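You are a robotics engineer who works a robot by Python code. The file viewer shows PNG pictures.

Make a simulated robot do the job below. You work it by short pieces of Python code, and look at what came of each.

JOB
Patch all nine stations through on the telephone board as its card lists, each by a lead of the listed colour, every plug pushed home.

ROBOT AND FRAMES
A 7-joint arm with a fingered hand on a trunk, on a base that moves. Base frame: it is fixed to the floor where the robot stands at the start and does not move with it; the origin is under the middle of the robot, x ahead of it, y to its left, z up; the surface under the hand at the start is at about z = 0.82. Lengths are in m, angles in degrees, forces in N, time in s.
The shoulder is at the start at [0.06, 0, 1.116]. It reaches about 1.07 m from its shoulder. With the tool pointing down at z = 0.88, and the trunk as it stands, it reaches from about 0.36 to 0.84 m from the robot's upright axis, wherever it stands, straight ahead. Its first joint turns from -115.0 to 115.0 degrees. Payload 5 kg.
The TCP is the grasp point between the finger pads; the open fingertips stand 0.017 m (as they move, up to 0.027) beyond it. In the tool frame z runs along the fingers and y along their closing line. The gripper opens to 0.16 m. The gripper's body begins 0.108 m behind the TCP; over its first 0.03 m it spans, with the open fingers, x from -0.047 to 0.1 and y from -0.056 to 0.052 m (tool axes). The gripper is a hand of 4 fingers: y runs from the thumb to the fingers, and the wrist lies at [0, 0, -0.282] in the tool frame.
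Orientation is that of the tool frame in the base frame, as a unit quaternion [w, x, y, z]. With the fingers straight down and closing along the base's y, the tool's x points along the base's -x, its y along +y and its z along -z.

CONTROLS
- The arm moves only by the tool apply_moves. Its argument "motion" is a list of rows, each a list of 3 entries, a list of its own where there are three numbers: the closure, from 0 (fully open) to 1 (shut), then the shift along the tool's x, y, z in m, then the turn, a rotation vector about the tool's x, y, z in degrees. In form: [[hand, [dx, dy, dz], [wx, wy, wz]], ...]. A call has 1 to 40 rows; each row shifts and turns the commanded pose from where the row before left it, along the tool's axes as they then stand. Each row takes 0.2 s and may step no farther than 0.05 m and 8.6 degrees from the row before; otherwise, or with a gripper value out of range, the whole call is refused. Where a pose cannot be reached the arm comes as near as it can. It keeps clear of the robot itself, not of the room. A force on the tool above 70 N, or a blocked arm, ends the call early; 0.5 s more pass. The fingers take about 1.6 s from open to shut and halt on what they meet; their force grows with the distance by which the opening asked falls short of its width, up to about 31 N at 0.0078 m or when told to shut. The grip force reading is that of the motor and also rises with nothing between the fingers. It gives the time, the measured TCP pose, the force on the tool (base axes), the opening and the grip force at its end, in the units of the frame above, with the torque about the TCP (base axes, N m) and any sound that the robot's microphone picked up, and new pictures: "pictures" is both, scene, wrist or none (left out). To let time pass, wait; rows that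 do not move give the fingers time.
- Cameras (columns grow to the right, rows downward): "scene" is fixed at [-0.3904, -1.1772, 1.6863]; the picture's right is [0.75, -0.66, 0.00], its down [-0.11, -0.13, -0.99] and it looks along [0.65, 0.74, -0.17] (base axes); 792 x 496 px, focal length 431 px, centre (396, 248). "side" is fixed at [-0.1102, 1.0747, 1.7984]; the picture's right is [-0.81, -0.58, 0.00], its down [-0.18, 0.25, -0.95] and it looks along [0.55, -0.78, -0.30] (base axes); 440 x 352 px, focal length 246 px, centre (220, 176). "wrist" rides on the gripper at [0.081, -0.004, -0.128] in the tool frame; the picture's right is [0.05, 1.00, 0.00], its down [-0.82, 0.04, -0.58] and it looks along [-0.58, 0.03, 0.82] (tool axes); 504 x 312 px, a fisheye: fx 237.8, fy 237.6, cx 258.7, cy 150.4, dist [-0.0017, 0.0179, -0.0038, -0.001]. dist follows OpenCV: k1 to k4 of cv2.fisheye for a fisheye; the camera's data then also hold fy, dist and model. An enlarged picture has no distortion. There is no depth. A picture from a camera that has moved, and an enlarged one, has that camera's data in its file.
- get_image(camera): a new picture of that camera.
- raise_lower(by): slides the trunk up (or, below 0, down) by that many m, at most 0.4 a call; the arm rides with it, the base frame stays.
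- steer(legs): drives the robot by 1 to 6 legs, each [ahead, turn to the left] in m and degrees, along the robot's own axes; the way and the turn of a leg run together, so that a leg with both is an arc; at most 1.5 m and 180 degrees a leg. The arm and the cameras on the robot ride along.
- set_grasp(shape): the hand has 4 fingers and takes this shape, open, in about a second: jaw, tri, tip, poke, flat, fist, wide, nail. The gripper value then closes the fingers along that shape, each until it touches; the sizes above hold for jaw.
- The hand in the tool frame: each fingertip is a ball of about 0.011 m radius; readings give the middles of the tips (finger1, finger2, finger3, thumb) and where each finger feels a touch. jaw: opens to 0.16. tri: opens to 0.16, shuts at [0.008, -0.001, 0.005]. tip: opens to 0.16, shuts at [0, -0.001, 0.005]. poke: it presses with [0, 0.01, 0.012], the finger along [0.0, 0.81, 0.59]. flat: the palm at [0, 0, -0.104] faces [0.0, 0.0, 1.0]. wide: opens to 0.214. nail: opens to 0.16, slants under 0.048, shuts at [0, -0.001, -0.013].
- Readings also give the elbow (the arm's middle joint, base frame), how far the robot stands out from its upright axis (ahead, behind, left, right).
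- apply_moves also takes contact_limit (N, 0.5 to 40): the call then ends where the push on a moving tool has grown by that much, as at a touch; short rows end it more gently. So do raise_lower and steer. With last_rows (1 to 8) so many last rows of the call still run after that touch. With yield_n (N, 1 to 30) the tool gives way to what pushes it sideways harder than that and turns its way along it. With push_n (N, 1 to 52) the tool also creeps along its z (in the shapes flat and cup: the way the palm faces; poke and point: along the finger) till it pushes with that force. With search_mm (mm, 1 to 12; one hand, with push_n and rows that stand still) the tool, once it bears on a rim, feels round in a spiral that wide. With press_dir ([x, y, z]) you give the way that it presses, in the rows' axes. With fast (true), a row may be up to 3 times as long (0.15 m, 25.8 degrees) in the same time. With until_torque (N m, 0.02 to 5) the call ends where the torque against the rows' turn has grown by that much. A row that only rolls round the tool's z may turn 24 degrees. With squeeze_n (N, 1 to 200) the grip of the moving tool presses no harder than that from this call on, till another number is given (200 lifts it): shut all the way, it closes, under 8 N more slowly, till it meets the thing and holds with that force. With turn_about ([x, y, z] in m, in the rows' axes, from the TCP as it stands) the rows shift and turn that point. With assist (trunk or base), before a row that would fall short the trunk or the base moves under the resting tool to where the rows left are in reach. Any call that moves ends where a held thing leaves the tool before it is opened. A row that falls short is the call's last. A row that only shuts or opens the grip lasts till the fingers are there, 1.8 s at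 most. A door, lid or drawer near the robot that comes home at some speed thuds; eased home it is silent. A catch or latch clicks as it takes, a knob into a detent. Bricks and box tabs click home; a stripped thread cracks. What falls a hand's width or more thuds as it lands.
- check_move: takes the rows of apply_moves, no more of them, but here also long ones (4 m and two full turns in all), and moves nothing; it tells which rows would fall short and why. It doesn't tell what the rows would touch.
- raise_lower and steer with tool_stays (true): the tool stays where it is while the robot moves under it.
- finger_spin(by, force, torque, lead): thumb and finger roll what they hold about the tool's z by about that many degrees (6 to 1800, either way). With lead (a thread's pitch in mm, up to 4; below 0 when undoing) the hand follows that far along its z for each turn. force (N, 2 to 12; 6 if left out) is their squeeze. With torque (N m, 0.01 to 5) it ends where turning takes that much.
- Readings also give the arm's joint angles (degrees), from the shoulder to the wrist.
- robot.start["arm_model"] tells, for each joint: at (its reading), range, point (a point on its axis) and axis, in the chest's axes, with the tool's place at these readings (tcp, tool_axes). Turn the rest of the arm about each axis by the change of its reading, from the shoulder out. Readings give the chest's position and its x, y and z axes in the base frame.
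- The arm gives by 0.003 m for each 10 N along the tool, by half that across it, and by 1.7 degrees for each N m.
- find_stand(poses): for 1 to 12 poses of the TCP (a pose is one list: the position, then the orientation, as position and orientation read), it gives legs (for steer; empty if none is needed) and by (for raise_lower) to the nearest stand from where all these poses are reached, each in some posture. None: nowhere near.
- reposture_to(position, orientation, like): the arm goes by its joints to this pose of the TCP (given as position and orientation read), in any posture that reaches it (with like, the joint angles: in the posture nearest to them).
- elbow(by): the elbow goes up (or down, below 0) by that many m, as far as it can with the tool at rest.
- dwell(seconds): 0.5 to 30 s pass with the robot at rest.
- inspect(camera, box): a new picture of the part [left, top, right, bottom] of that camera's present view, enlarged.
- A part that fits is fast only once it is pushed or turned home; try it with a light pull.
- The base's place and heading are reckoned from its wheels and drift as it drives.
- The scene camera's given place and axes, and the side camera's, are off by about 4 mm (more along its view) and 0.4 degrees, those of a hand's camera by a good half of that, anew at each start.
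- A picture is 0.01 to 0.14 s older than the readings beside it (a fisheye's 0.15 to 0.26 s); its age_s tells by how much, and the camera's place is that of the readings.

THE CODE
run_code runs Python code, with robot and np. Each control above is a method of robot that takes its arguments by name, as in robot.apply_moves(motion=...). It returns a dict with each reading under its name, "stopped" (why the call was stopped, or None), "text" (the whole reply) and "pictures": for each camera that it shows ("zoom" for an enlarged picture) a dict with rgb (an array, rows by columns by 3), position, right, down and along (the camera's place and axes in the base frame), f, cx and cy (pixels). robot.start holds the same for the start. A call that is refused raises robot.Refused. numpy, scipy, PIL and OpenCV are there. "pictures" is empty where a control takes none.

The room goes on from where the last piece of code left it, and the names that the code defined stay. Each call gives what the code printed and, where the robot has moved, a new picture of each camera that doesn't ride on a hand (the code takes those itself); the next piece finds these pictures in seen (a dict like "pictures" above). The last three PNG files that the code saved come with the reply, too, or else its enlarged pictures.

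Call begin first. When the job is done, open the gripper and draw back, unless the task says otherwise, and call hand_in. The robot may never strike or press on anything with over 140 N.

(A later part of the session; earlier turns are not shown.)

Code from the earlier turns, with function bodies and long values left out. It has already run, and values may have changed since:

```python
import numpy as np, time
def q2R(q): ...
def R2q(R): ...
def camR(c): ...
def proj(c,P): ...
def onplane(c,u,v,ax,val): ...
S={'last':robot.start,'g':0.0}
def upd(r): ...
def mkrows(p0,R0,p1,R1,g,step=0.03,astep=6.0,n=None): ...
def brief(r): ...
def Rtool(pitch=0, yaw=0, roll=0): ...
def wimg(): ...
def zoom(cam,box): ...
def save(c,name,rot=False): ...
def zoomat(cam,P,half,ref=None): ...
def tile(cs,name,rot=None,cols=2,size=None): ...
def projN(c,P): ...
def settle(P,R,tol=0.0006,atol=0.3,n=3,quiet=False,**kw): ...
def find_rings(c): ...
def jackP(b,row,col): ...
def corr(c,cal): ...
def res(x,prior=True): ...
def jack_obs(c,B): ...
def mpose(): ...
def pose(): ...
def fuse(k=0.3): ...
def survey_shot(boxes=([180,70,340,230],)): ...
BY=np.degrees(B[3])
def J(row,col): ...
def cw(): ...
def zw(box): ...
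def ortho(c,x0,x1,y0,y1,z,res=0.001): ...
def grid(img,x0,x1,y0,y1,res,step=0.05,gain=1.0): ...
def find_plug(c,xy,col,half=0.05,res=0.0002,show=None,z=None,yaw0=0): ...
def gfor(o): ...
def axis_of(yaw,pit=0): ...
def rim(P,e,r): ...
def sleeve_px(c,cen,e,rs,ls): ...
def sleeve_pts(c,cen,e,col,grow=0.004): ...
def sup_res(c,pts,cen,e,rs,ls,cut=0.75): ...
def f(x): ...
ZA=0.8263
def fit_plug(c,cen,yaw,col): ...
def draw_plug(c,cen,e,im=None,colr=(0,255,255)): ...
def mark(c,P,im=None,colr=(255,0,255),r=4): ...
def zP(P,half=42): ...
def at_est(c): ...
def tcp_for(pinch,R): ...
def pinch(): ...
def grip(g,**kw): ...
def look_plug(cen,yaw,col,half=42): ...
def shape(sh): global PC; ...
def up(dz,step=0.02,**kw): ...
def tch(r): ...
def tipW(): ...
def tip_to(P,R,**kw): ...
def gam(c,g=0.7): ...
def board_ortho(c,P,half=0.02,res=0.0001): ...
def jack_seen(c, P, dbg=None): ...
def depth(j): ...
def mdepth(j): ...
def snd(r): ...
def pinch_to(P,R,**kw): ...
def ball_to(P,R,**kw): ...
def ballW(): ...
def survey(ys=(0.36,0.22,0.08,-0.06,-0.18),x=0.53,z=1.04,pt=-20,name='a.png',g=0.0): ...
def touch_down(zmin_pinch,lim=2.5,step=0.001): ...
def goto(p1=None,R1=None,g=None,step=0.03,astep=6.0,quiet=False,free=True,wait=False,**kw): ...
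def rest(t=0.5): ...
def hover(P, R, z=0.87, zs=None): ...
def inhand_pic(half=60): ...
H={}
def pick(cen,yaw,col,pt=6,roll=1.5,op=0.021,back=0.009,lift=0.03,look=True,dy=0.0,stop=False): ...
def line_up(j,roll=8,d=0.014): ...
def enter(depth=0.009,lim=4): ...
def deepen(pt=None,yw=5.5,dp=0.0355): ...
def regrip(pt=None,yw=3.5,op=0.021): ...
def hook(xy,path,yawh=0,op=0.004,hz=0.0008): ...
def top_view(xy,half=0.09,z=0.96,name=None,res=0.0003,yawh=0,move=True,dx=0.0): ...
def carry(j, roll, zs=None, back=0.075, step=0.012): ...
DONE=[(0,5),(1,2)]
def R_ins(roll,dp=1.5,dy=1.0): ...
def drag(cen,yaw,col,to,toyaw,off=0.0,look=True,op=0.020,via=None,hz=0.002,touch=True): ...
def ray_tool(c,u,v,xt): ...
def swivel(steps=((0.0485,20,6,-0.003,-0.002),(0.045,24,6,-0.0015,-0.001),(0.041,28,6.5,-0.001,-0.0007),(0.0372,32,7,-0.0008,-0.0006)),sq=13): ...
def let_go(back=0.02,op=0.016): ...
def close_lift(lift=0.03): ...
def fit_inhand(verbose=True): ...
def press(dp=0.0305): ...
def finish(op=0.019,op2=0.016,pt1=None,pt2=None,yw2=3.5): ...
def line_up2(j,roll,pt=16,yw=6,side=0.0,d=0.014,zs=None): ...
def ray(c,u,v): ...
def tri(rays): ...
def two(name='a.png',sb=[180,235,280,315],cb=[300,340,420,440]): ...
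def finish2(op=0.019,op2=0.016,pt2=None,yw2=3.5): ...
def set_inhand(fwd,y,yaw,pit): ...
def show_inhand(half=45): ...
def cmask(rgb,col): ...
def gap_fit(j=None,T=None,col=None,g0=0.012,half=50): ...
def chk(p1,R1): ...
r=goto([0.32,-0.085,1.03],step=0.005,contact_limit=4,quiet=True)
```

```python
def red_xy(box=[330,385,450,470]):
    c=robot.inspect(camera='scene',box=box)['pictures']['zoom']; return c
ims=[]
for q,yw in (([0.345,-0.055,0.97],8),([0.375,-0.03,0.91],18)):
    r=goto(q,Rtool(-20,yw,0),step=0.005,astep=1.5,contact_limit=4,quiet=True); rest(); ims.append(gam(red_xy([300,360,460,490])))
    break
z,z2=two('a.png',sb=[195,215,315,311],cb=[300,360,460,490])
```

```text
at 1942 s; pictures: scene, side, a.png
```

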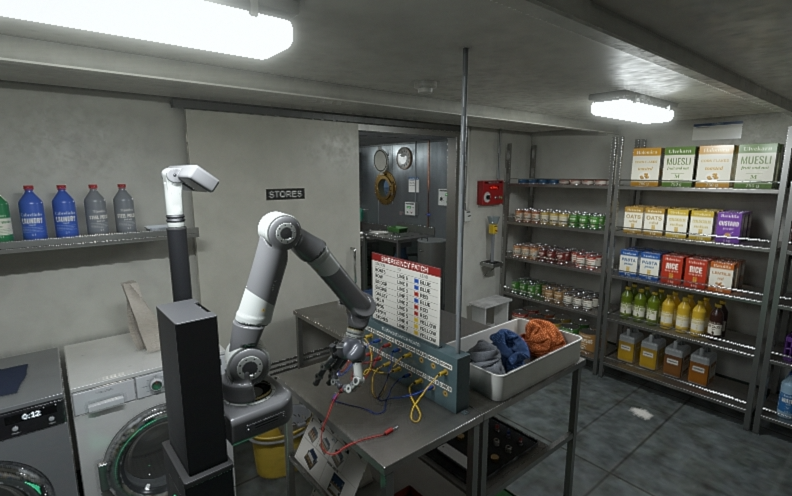

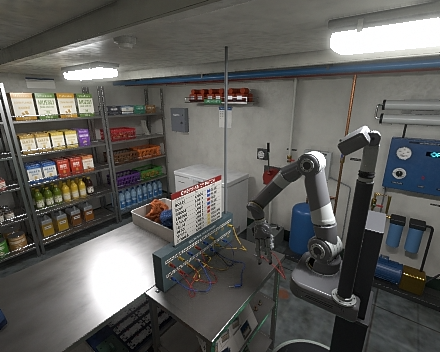

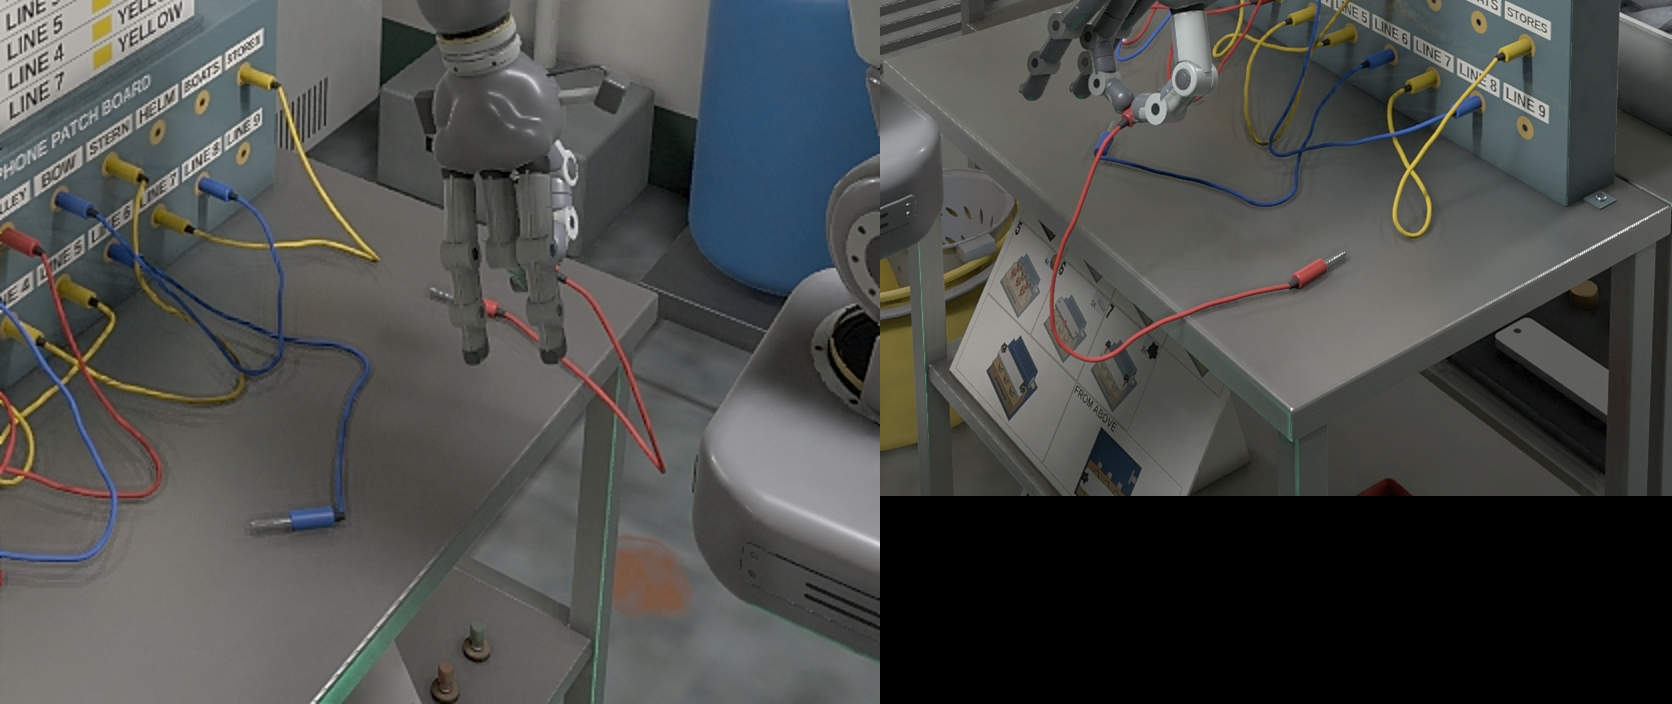

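```python
r=pinch_to([0.39,-0.045,0.91],Rtool(-20,22,0),step=0.005,astep=1.5,contact_limit=4,quiet=True)
r=pinch_to([0.428,-0.047,0.86],Rtool(-18,36,2),step=0.005,astep=1.5,contact_limit=4,quiet=True); rest()
a=cw()
r=pinch_to([0.428,-0.047,0.838],pose()[1],step=0.002,contact_limit=3,quiet=True)
r=touch_down(0.822,lim=2.5); rest(); print(mpose()[0],pinch(),r['force'],tch(S['last']))
tile([a,cw(),gam(zP(pinch(),70)),gam(red_xy([320,385,440,470]))],'a.png',cols=2,size=450)
```

```text
[ 0.4253 -0.0472  0.8391] [ 0.4282 -0.0479  0.8453] [-0.2, -0.9, 1.2] [None, [-0.0014, 0.0054, -0.0023], [-0.0329, 0.0956, 0.0125], [-0.0018, -0.0083, -0.0015]]
at 1953 s; pictures: scene, side, a.png
```

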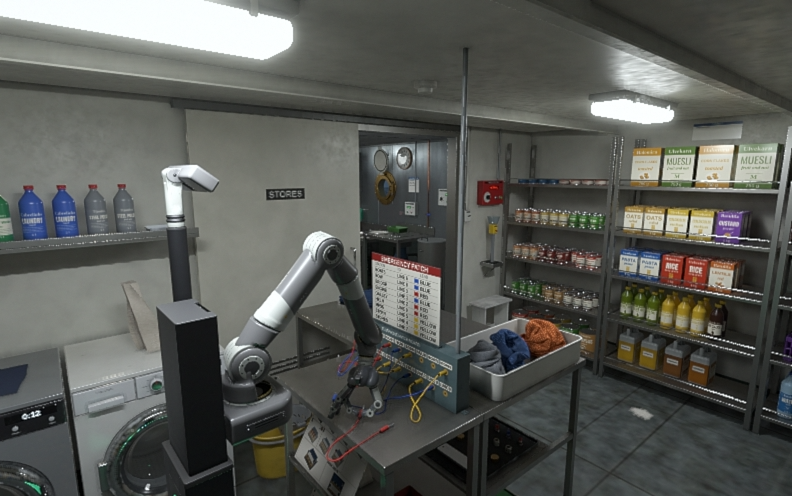

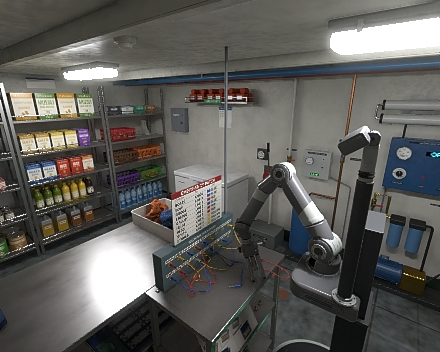

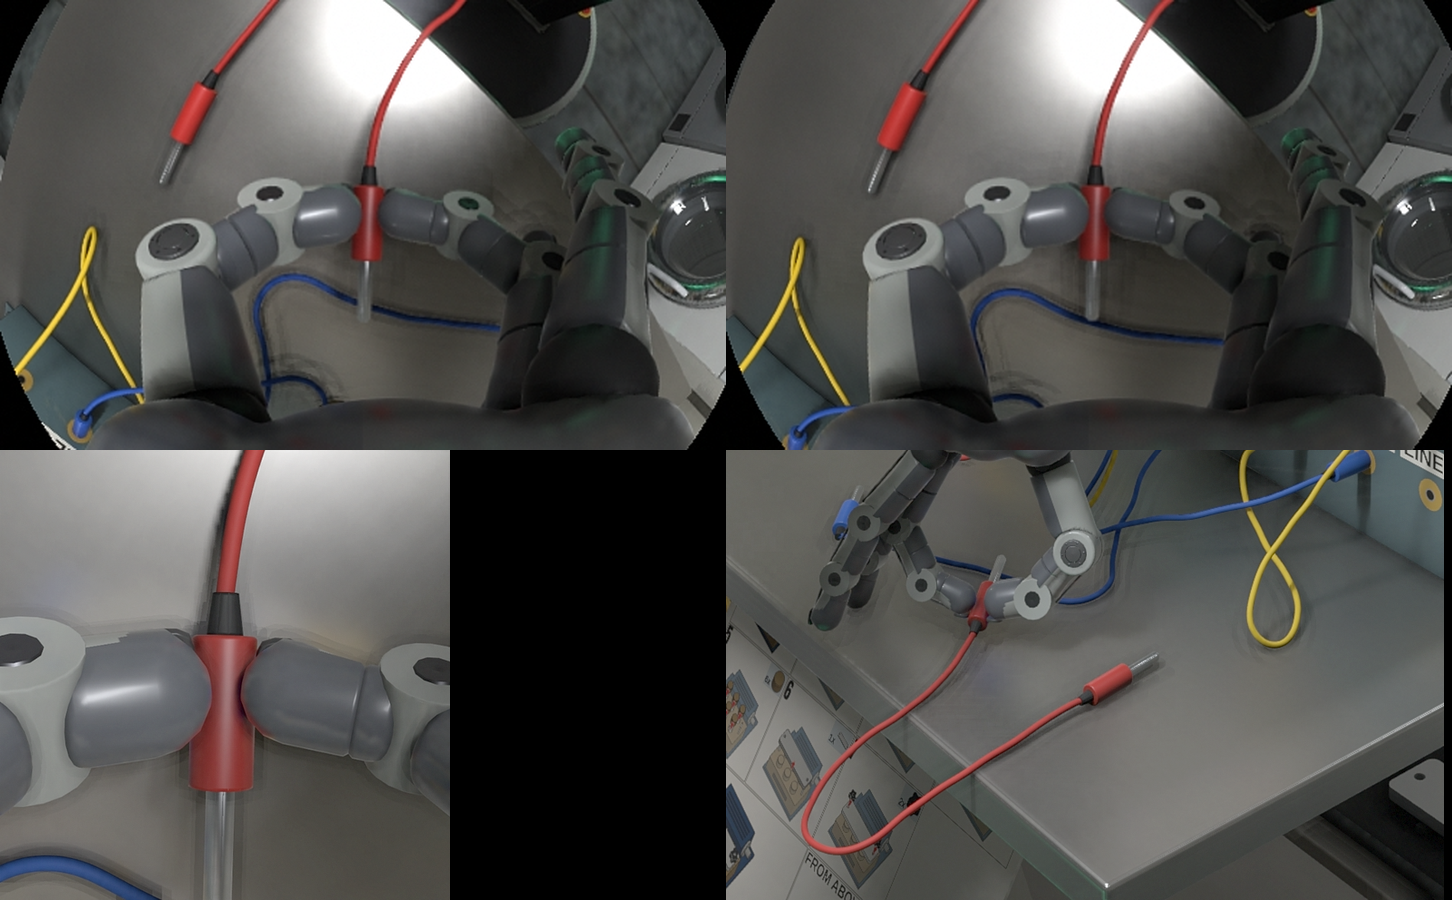

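```python
r=pinch_to([0.430,-0.047,0.847],Rtool(-15,34,14),step=0.002,astep=1.5,contact_limit=3,quiet=True); rest()
r=touch_down(0.823,lim=2.5); r=rest(); print(mpose()[0],pinch(),r['force'],tch(S['last']))
ims=[cw(),gam(red_xy([320,385,440,470]))]
if pinch()[2]<0.835:
    grip(gfor(0.015)); robot.dwell(seconds=0.5); grip(gfor(0.022)); up(0.04,step=0.006,wait=True); ims+=[cw(),gam(red_xy([320,385,440,470]))]
tile(ims,'a.png',cols=2,size=450)
```

```text
[ 0.4263 -0.045   0.8265] [ 0.4297 -0.0465  0.8319] [-0.7, -0.2, 0.9] [None, [0.0007, 0.0052, -0.0022], None, [-0.0002, -0.0091, -0.0016]]
grip p=[ 0.4263 -0.045   0.8262] f=[ 0.1  0.9 -0.1] open=0.0159 ff=0.1 stop=None None [[0.0006, 0.019, -0.0111], [0.0001, -0.0214, -0.013]]
grip p=[ 0.4262 -0.045   0.8262] f=[ 0.  -0.5 -0.5] open=0.0200 ff=0.1 stop=None None [[0.0006, 0.0213, -0.011], [0.0001, -0.0234, -0.0132]]
at 1966 s; pictures: scene, side, a.png
```

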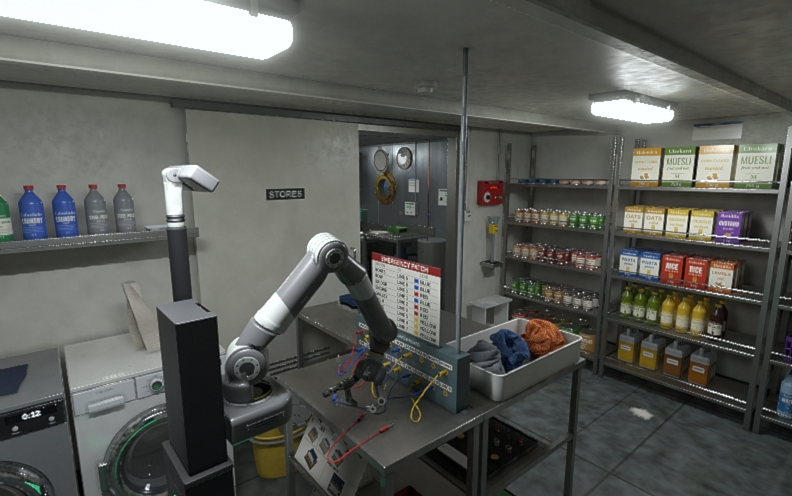

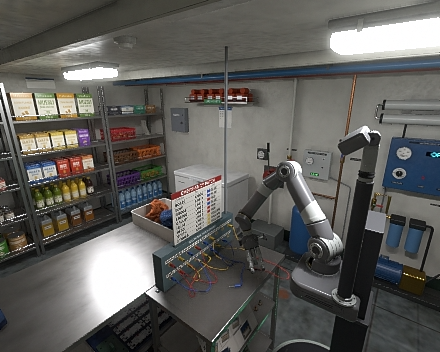

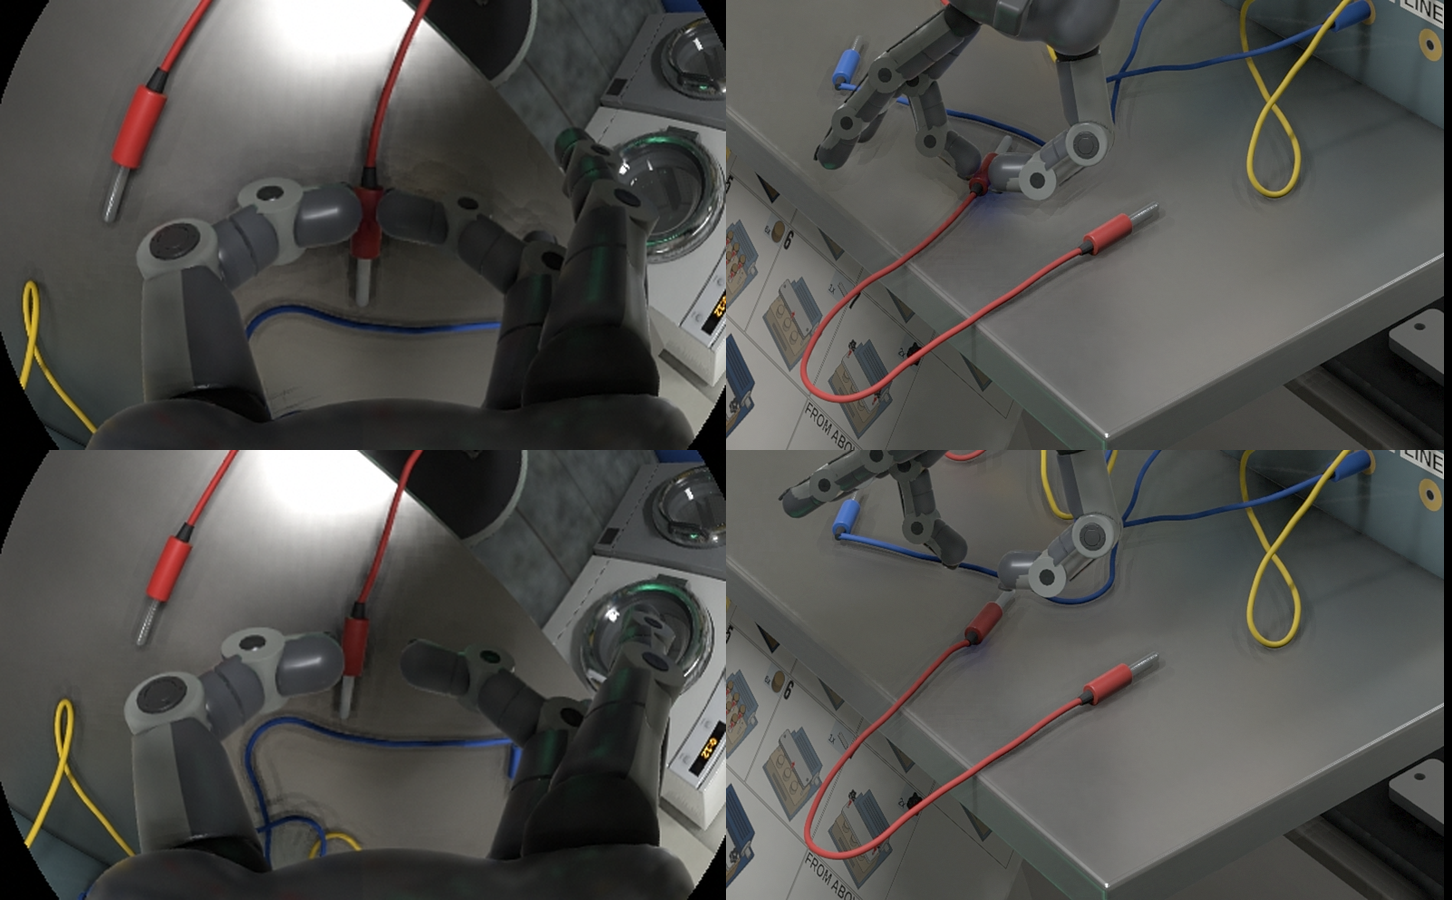

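```python
up(0.06)
pinch_to([0.47,-0.10,1.0],Rtool(-8,0,0),quiet=True)
r=upd(robot.raise_lower(by=-0.18,tool_stays=True)); print(brief(r),r['chest position'],r['joint angles']); S['p'],S['R']=mpose()
grip(gfor(0.10))
im2,c=top_view((0.47,-0.11),half=0.14,z=1.0,name='a.png',res=0.0004)
```

```text
p=[ 0.4695 -0.0972  0.9925] f=[ 0.5 -0.1  0.7] open=0.0200 ff=0.0 stop=None [0.0004, -0.0002, 0.9674] [25.6, 5.0, 14.0, 102.2, -32.0, 96.8, -130.3]
grip p=[ 0.4695 -0.0971  0.9924] f=[-0.5 -0.3 -0.7] open=0.1001 ff=0.0 stop=None None [[0.0003, 0.0595, 0.0077], [-0.0004, -0.0629, 0.0042]]
at 1974 s; pictures: scene, side, a.png
```

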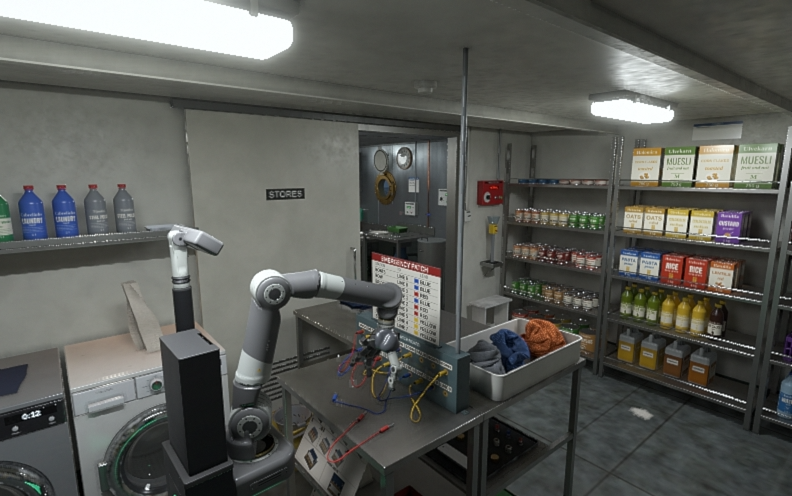

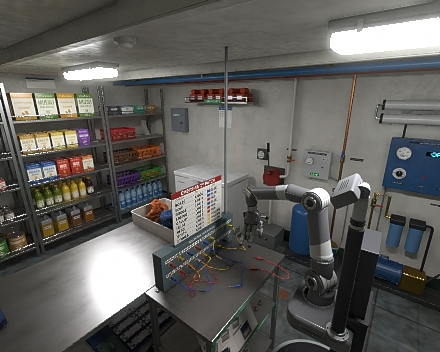

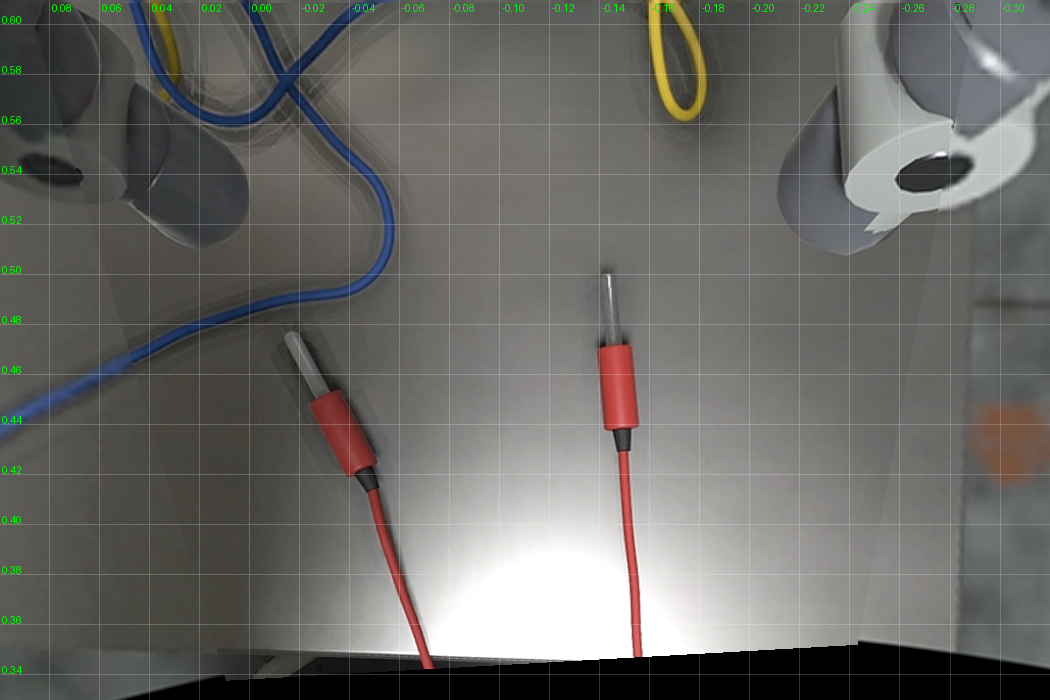

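```python
shape('tip'); grip(gfor(0.02),squeeze_n=3)
pinch_to([0.45,-0.14,0.98],Rtool(0,-90,0),astep=8,quiet=True)
r=pinch_to([0.455,-0.147,0.95],Rtool(0,-175,0),astep=8); print(r['joint angles'])
r=hover([0.455,-0.147],Rtool(0,-175,0),0.865)
cen,yaw,im,c=look_plug(np.array([0.455,-0.147,ZA]),-175,'r')
ims=drag(cen,-175,'r',(0.482,-0.212),-188,look=False)
up(0.10)
pinch_to([0.46,-0.16,0.98],Rtool(0,-95,0),astep=8,quiet=True)
pinch_to([0.47,-0.13,1.0],Rtool(0,0,0),astep=8,quiet=True,g=gfor(0.10))
im2,c=top_view((0.47,-0.13),half=0.14,z=1.0,name='a.png',res=0.0004)
```

```text
grip p=[ 0.4688 -0.1103  0.9926] f=[ 0.  -0.3  0.3] open=0.0220 ff=0.0 stop=None None [[-0.0005, 0.0184, 0.0066], [-0.0002, -0.0242, 0.0037]]
p=[ 0.4572 -0.1466  0.9563] f=[ 0.4 -0.2  0. ] open=0.0219 ff=0.1 stop=None
[26.4, 0.9, 6.3, 112.0, -22.9, 79.4, 42.5]
plug [ 0.4576 -0.1476  0.8263] -173.0 9.81
down [ 0.4601 -0.1473  0.8387] [None, [-0.0035, 0.0192, 0.0187], None, None]
grip p=[ 0.4585 -0.1472  0.8398] f=[-0.1 -0.3  0.3] open=0.0057 ff=2.5 stop=None [None, [0.0003, 0.0045, 0.01], None, [-0.0004, -0.007, 0.0106]] [[-0.0009, 0.0124, 0.006], [-0.0002, -0.0171, 0.0049]]
dragged p=[ 0.4839 -0.21    0.8406] f=[0.8 1.3 3.2] open=0.0046 ff=3.4 stop=None
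grip p=[ 0.4832 -0.2109  0.8406] f=[ 0.1  0.4 -0.2] open=0.0209 ff=0.0 stop=None None [[0.0, 0.021, 0.0061], [0.0002, -0.0231, 0.0037]]
at 2007 s; pictures: scene, side, a.png
```

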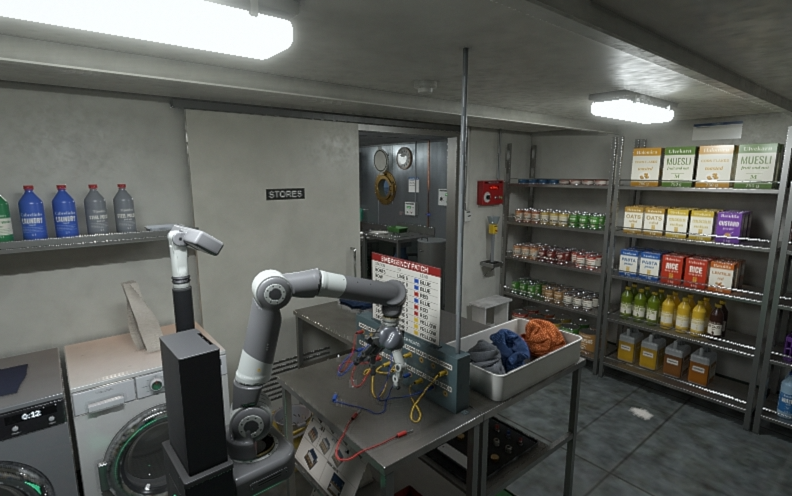

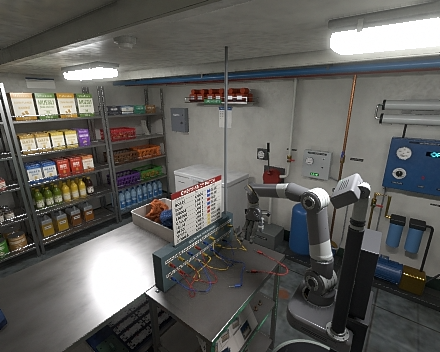

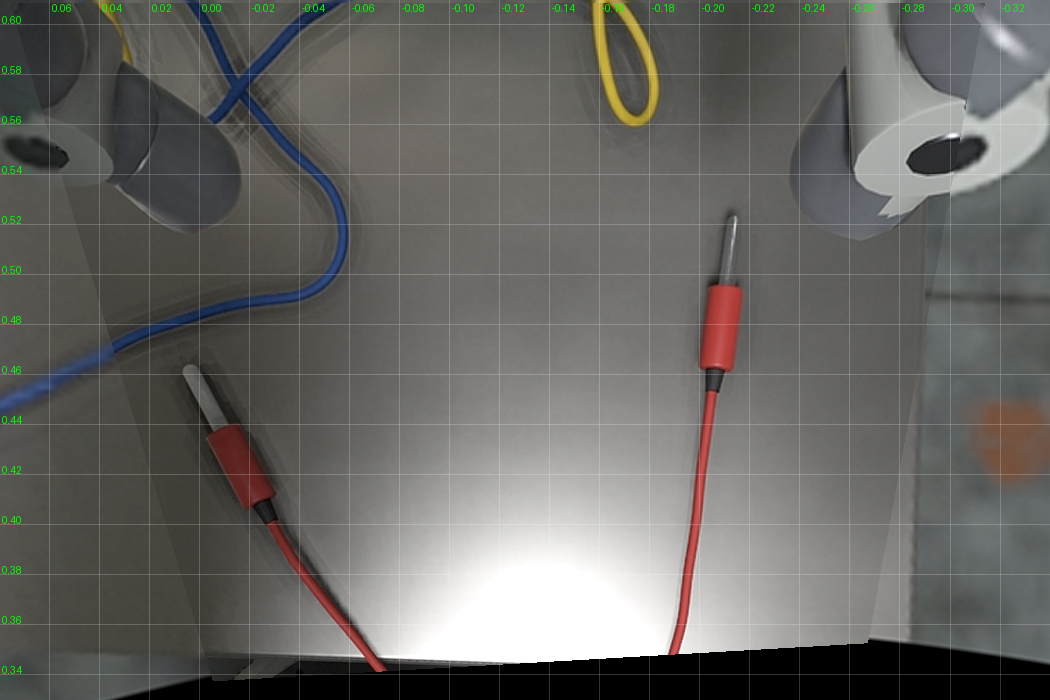

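```python
ims=pick(np.array([0.479,-0.209]),-7,'r',pt=10,roll=1.5,op=0.020,back=0.0095,lift=0.03)
tile(ims+[gam(red_xy([320,385,440,470]))],'a.png',cols=2,size=400)
```

```text
grip p=[ 0.472  -0.1308  1.0057] f=[-0.3  0.3 -0.3] open=0.0210 ff=0.0 stop=None None [[0.0003, 0.0199, -0.0124], [-0.0001, -0.0235, -0.0139]]
plug [ 0.4789 -0.2064  0.8263] -7.3 0.67
low look [-0.0499 -2.0331  0.    ] 0.0 0.7
down [ 0.4707 -0.2055  0.8206] [1.3, 0.0, 1.7] [None, None, None, [0.0076, -0.0136, -0.002]]
grip p=[ 0.4706 -0.2054  0.8197] f=[0.2 2.5 3. ] open=0.0082 ff=5.3 stop=None [[0.0322, 0.1168, -0.0014], [0.0005, 0.0051, -0.0096], None, [0.001, -0.0083, -0.0094]] [[-0.0001, 0.0132, -0.0119], [0.0003, -0.0183, -0.0144]]
lifted p=[ 0.4705 -0.2057  0.8469] f=[ 1.3 -0.1 -0.7] open=0.0076 ff=5.3 stop=None [None, [0.0001, 0.0052, -0.0092], None, [0.0008, -0.0077, -0.0116]]
grip p=[ 0.4705 -0.2056  0.8467] f=[-0.1 -0.9 -0.4] open=0.0066 ff=18.1 stop=None [None, [-0.0005, 0.0045, -0.01], None, [0.0001, -0.0077, -0.0111]] [[0.0003, 0.0118, -0.0121], [0.0001, -0.0172, -0.0153]]
in hand: fwd 11.1 y -1.3 yaw 0.1 pitch 10.7 rms 2.2
at 2024 s; pictures: scene, side, a.png
```

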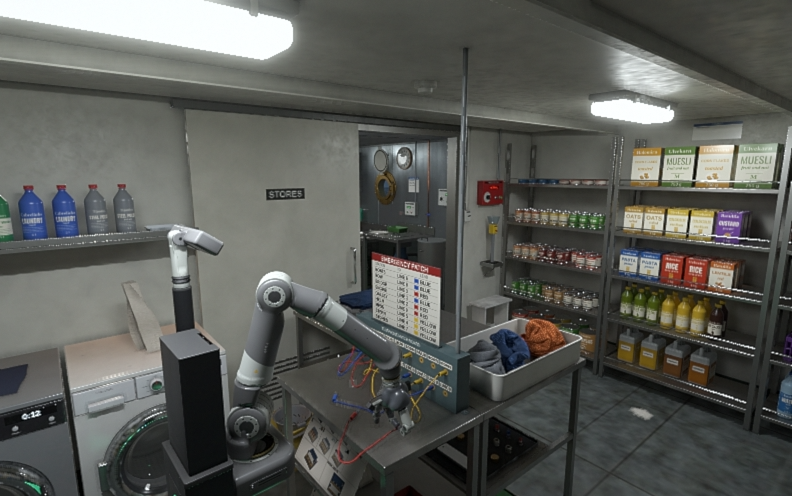

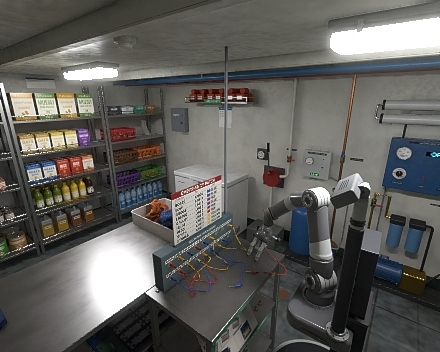

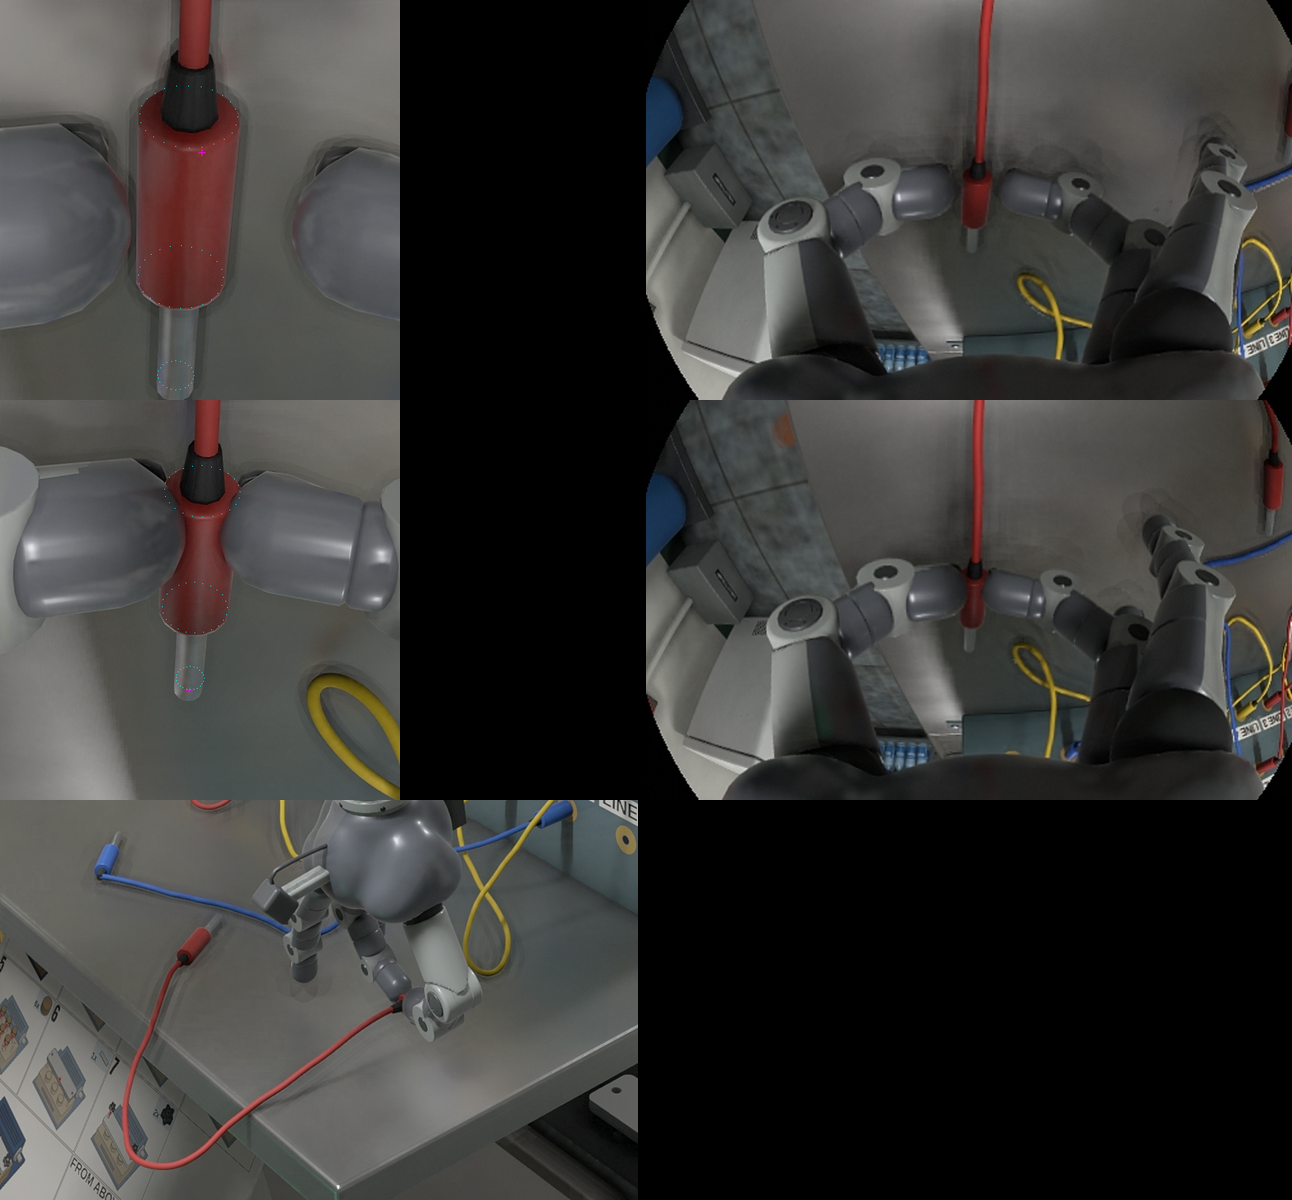

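```python
r=pinch_to([0.48,-0.22,0.895],pose()[1],step=0.006,contact_limit=5,quiet=True)
r=pinch_to([0.555,-0.235,0.895],Rtool(13,BY+2,7),step=0.006,contact_limit=5); rest()
im=fit_inhand()
tile([im,cw(),gam(red_xy([320,385,440,470]))],'a.png',cols=3,size=400)
```

```text
p=[ 0.5572 -0.2329  0.889 ] f=[ 0.3  0.5 -0.7] open=0.0058 ff=18.0 stop=None
in hand: fwd 10.7 y -1.3 yaw -0.2 pitch 9.6 rms 1.4
at 2030 s; pictures: scene, side, a.png
```

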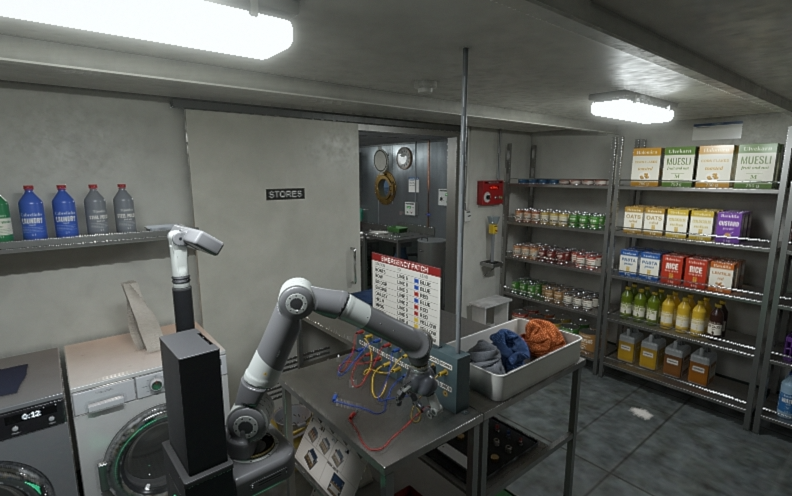

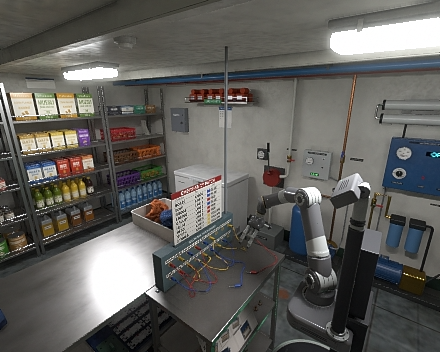

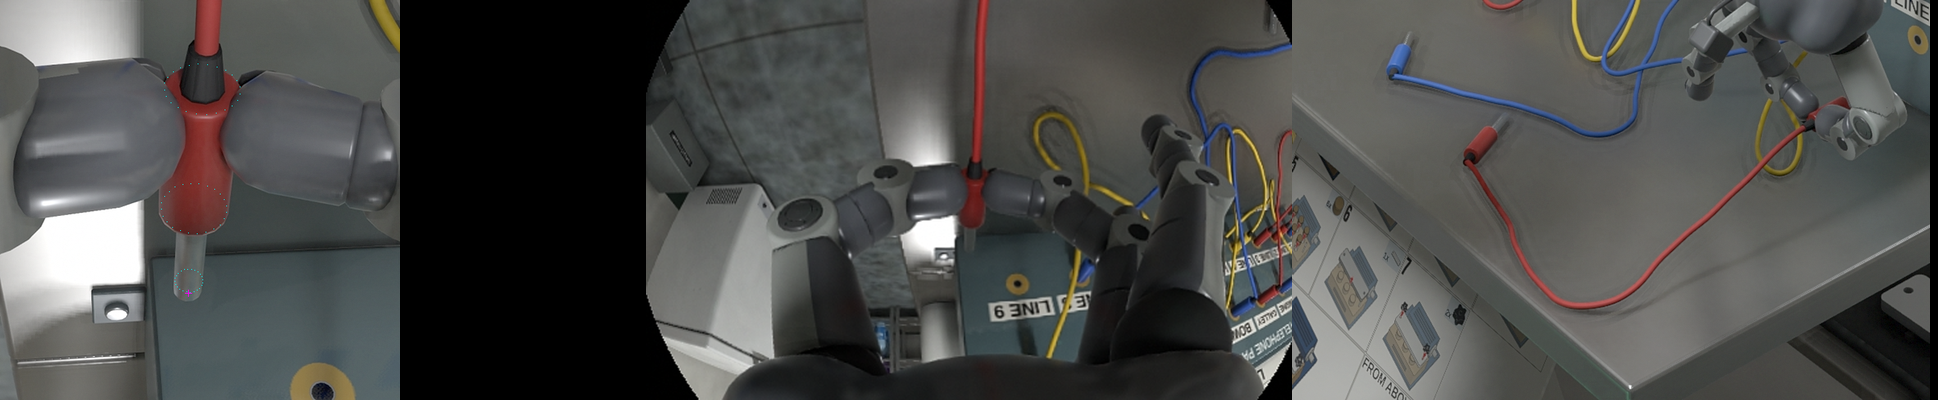

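```python
H['prior']=[H['fwd'],H['cen'][1],H['yaw'],H['pit']]
ims=line_up2((0,9),roll=7,pt=H['pit']+4,yw=2,side=-0.022)
tile(ims+[gam(red_xy([320,385,440,470]))],'a.png',cols=2,size=450)
```

```text
in hand: fwd 10.8 y -1.4 yaw -0.1 pitch 9.6 rms 0.6
jack seen [-0.0141 -0.3871  0.3546] 11.16 89 p=[ 0.6461 -0.1812  0.8701] f=[ 0.2 -0.5  0.2] open=0.0055 ff=17.3 stop=None [28.5, 25.2, 7.8, 94.6, -5.3, 58.8, -132.5]
at 2039 s; pictures: scene, side, a.png
```

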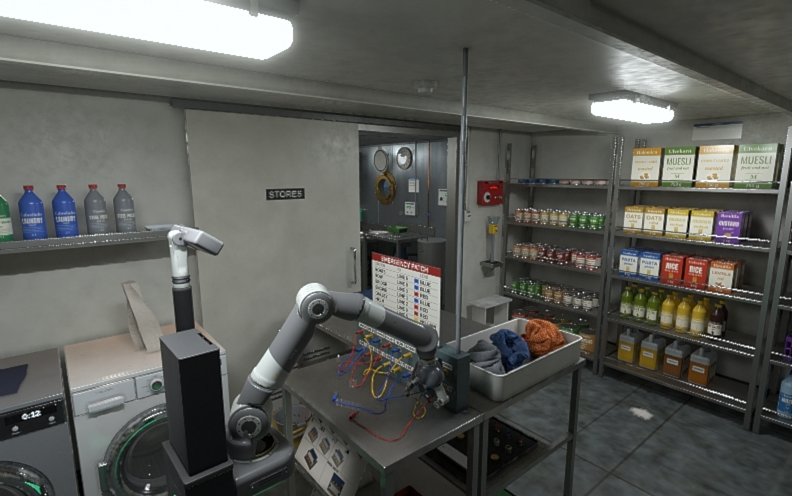

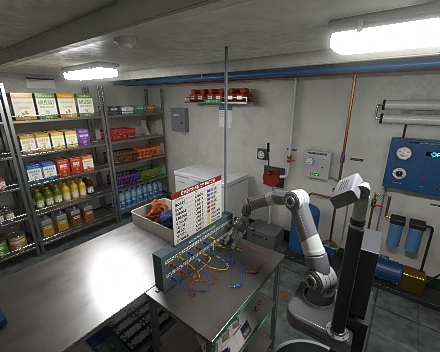

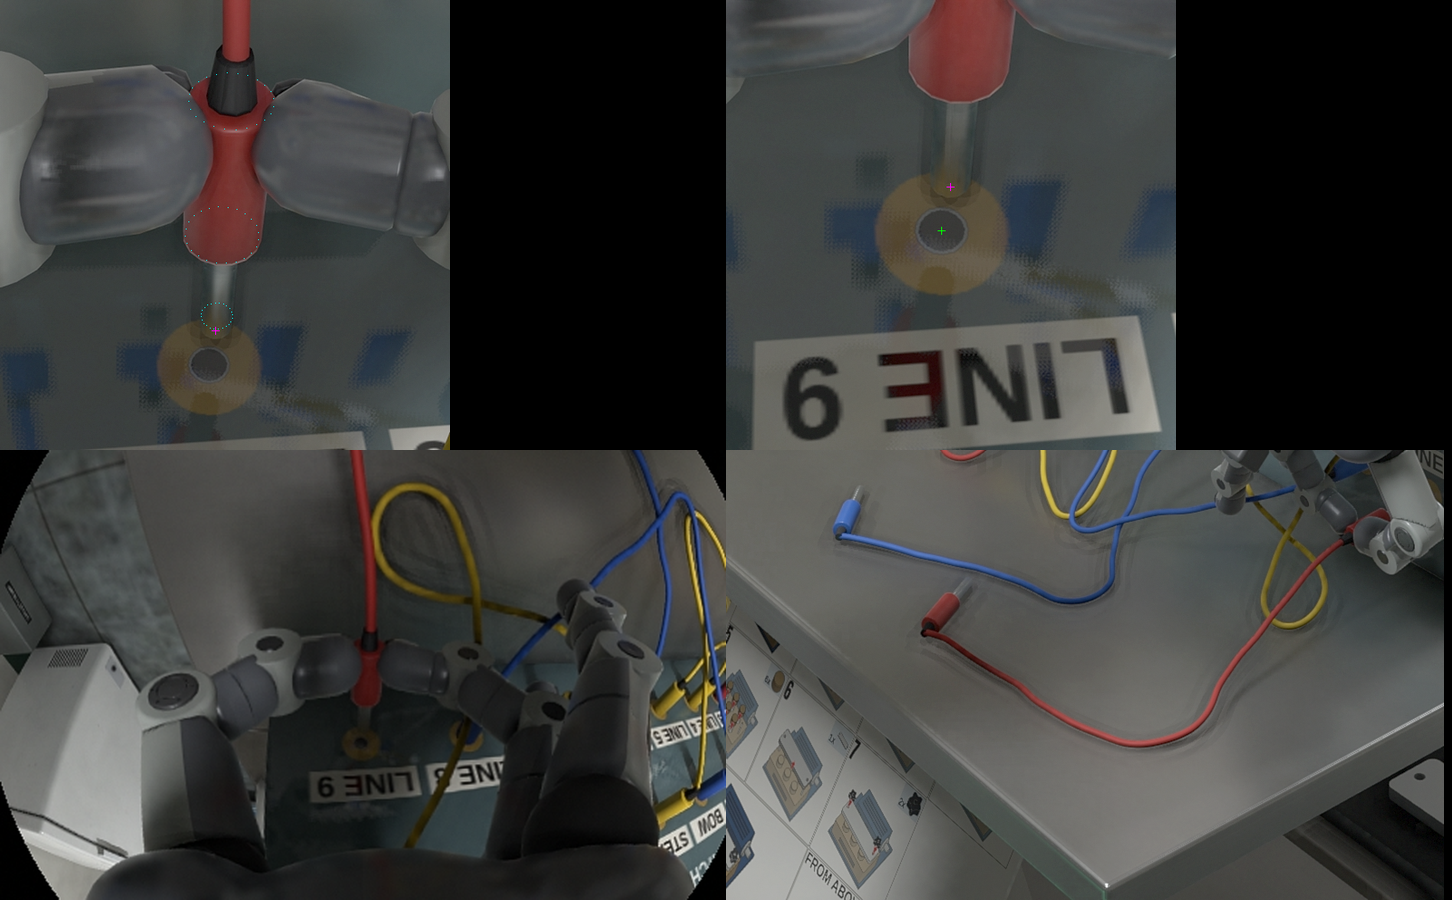

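```python
st,im=enter(0.009); print(tch(S['last']))
ims=[im]
if not st:
    st,a=deepen(pt=17,dp=max(0.0348,0.027+H['fwd'])); ims+=[a,cw()]
tile(ims,'a.png',cols=3,size=400)
```

```text
enter: stop False f [-0.7, 0.0, -0.2] m [0.0, 0.0, 0.0] depth 7.7
[None, [0.0007, 0.0052, -0.009], None, [0.0001, -0.0083, -0.0094]]
deepen: stop False f [-3.5, -0.9, -3.3] m [0.0, 0.09, -0.1] dp 40.1 [None, [-0.0003, 0.0048, -0.0083], None, [-0.003, -0.0081, -0.0066]]
at 2047 s; pictures: scene, side, a.png
```

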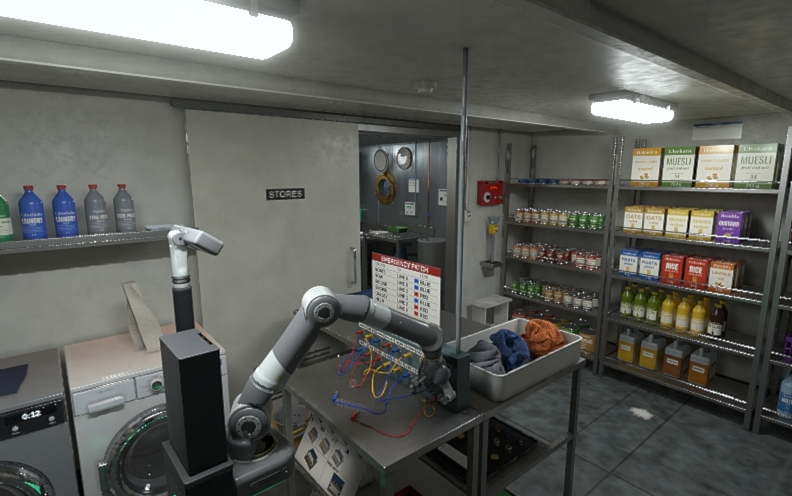

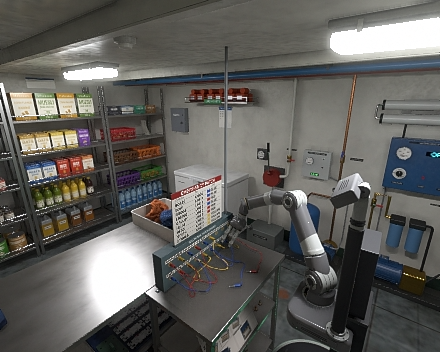

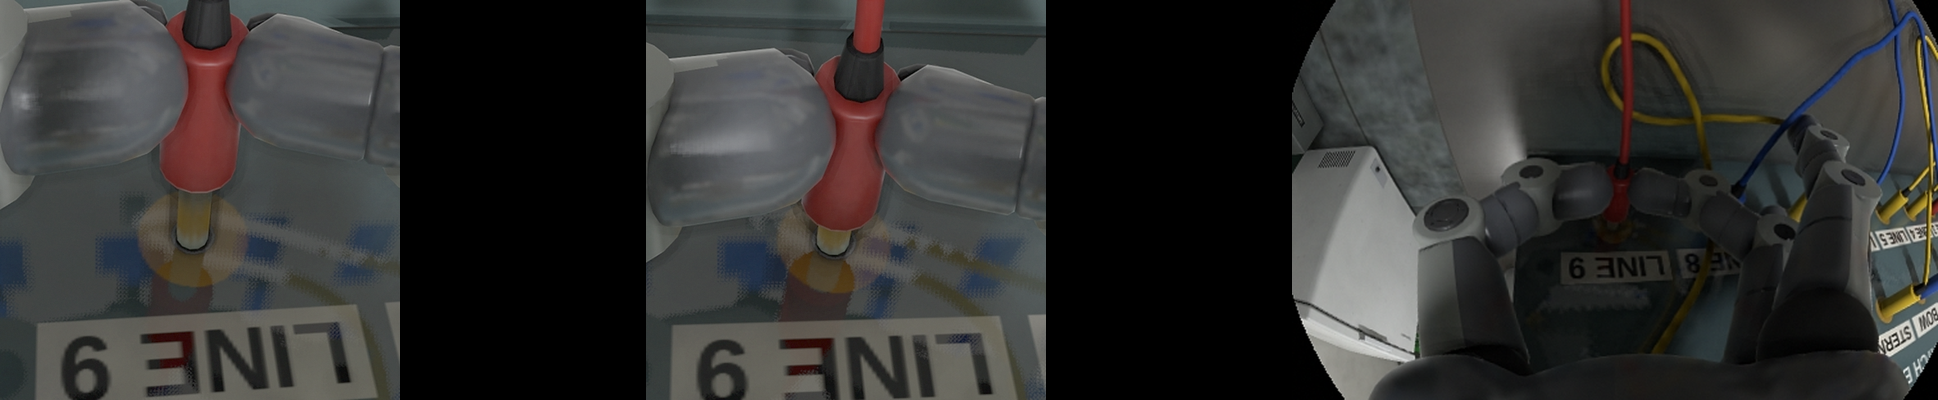

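```python
ims=finish2(op=0.017,op2=0.015,pt2=20,yw2=4.5)
tile(ims,'b.png',cols=3,size=400); print(DONE)
if DONE[-1]==(0,9):
    r=goto(pose()[0]+[-0.08,-0.005,0.025],step=0.008,contact_limit=4)
    r=goto(pose()[0]+[-0.04,0.0,0.06],step=0.012,contact_limit=4)
    grip(gfor(0.12))
    im2,c=top_view((0.46,0.02),half=0.15,z=1.02,name='a.png',res=0.0004)
```

```text
grip p=[ 0.6786 -0.1825  0.8756] f=[-0.7 -0.4  1.4] open=0.0175 ff=0.0 stop=None None [[-0.0001, 0.0197, -0.0118], [-0.0005, -0.0222, -0.0145]]
  jack again [-0.0044 -0.1217 -0.5246]
grip p=[ 0.6637 -0.1813  0.8673] f=[-1.2 -0.7  0.5] open=0.0019 ff=15.3 stop=None [None, [0.0006, 0.0008, -0.0124], None, [-0.0052, -0.0067, -0.0118]] [[0.0005, 0.009, -0.0122], [0.0002, -0.0152, -0.013]]
   SOUND ['heard: snap']
press: stop False f [-19.3, 2.2, 0.2] m [-0.04, -0.22, -0.19] ball dp 39.1 0.0015 [None, [-0.0018, 0.0019, -0.0114], None, [-0.0056, -0.0073, -0.012]] [(2057.7, ['heard: snap'])]
grip p=[ 0.6788 -0.181   0.8685] f=[ 0.1 -0.6 -0.7] open=0.0164 ff=0.1 stop=None None [[-0.0005, 0.0189, -0.0119], [0.0002, -0.0211, -0.0142]]
clear p=[ 0.6466 -0.1838  0.8983] f=[-0.1 -0.8 -0.3] open=0.0165 ff=0.1 stop=None
[(0, 5), (1, 2), (0, 4), (1, 6), (0, 7), (1, 9), (0, 2), (1, 4), (0, 3), (1, 1), (0, 1), (1, 3), (0, 6), (0, 8), (1, 5), (0, 9)]
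p=[ 0.5653 -0.1873  0.9215] f=[ 0.8  0.6 -0.2] open=0.0165 ff=0.0 stop=None
p=[ 0.5249 -0.1883  0.9821] f=[ 0.6  0.6 -0.2] open=0.0165 ff=0.1 stop=None
grip p=[ 0.5251 -0.1885  0.9816] f=[-0.7  0.2  0. ] open=0.1199 ff=0.0 stop=None None [[0.0003, 0.0705, 0.0059], [0.0001, -0.0732, 0.0037]]
at 2077 s; pictures: scene, side, b.png, a.png
```

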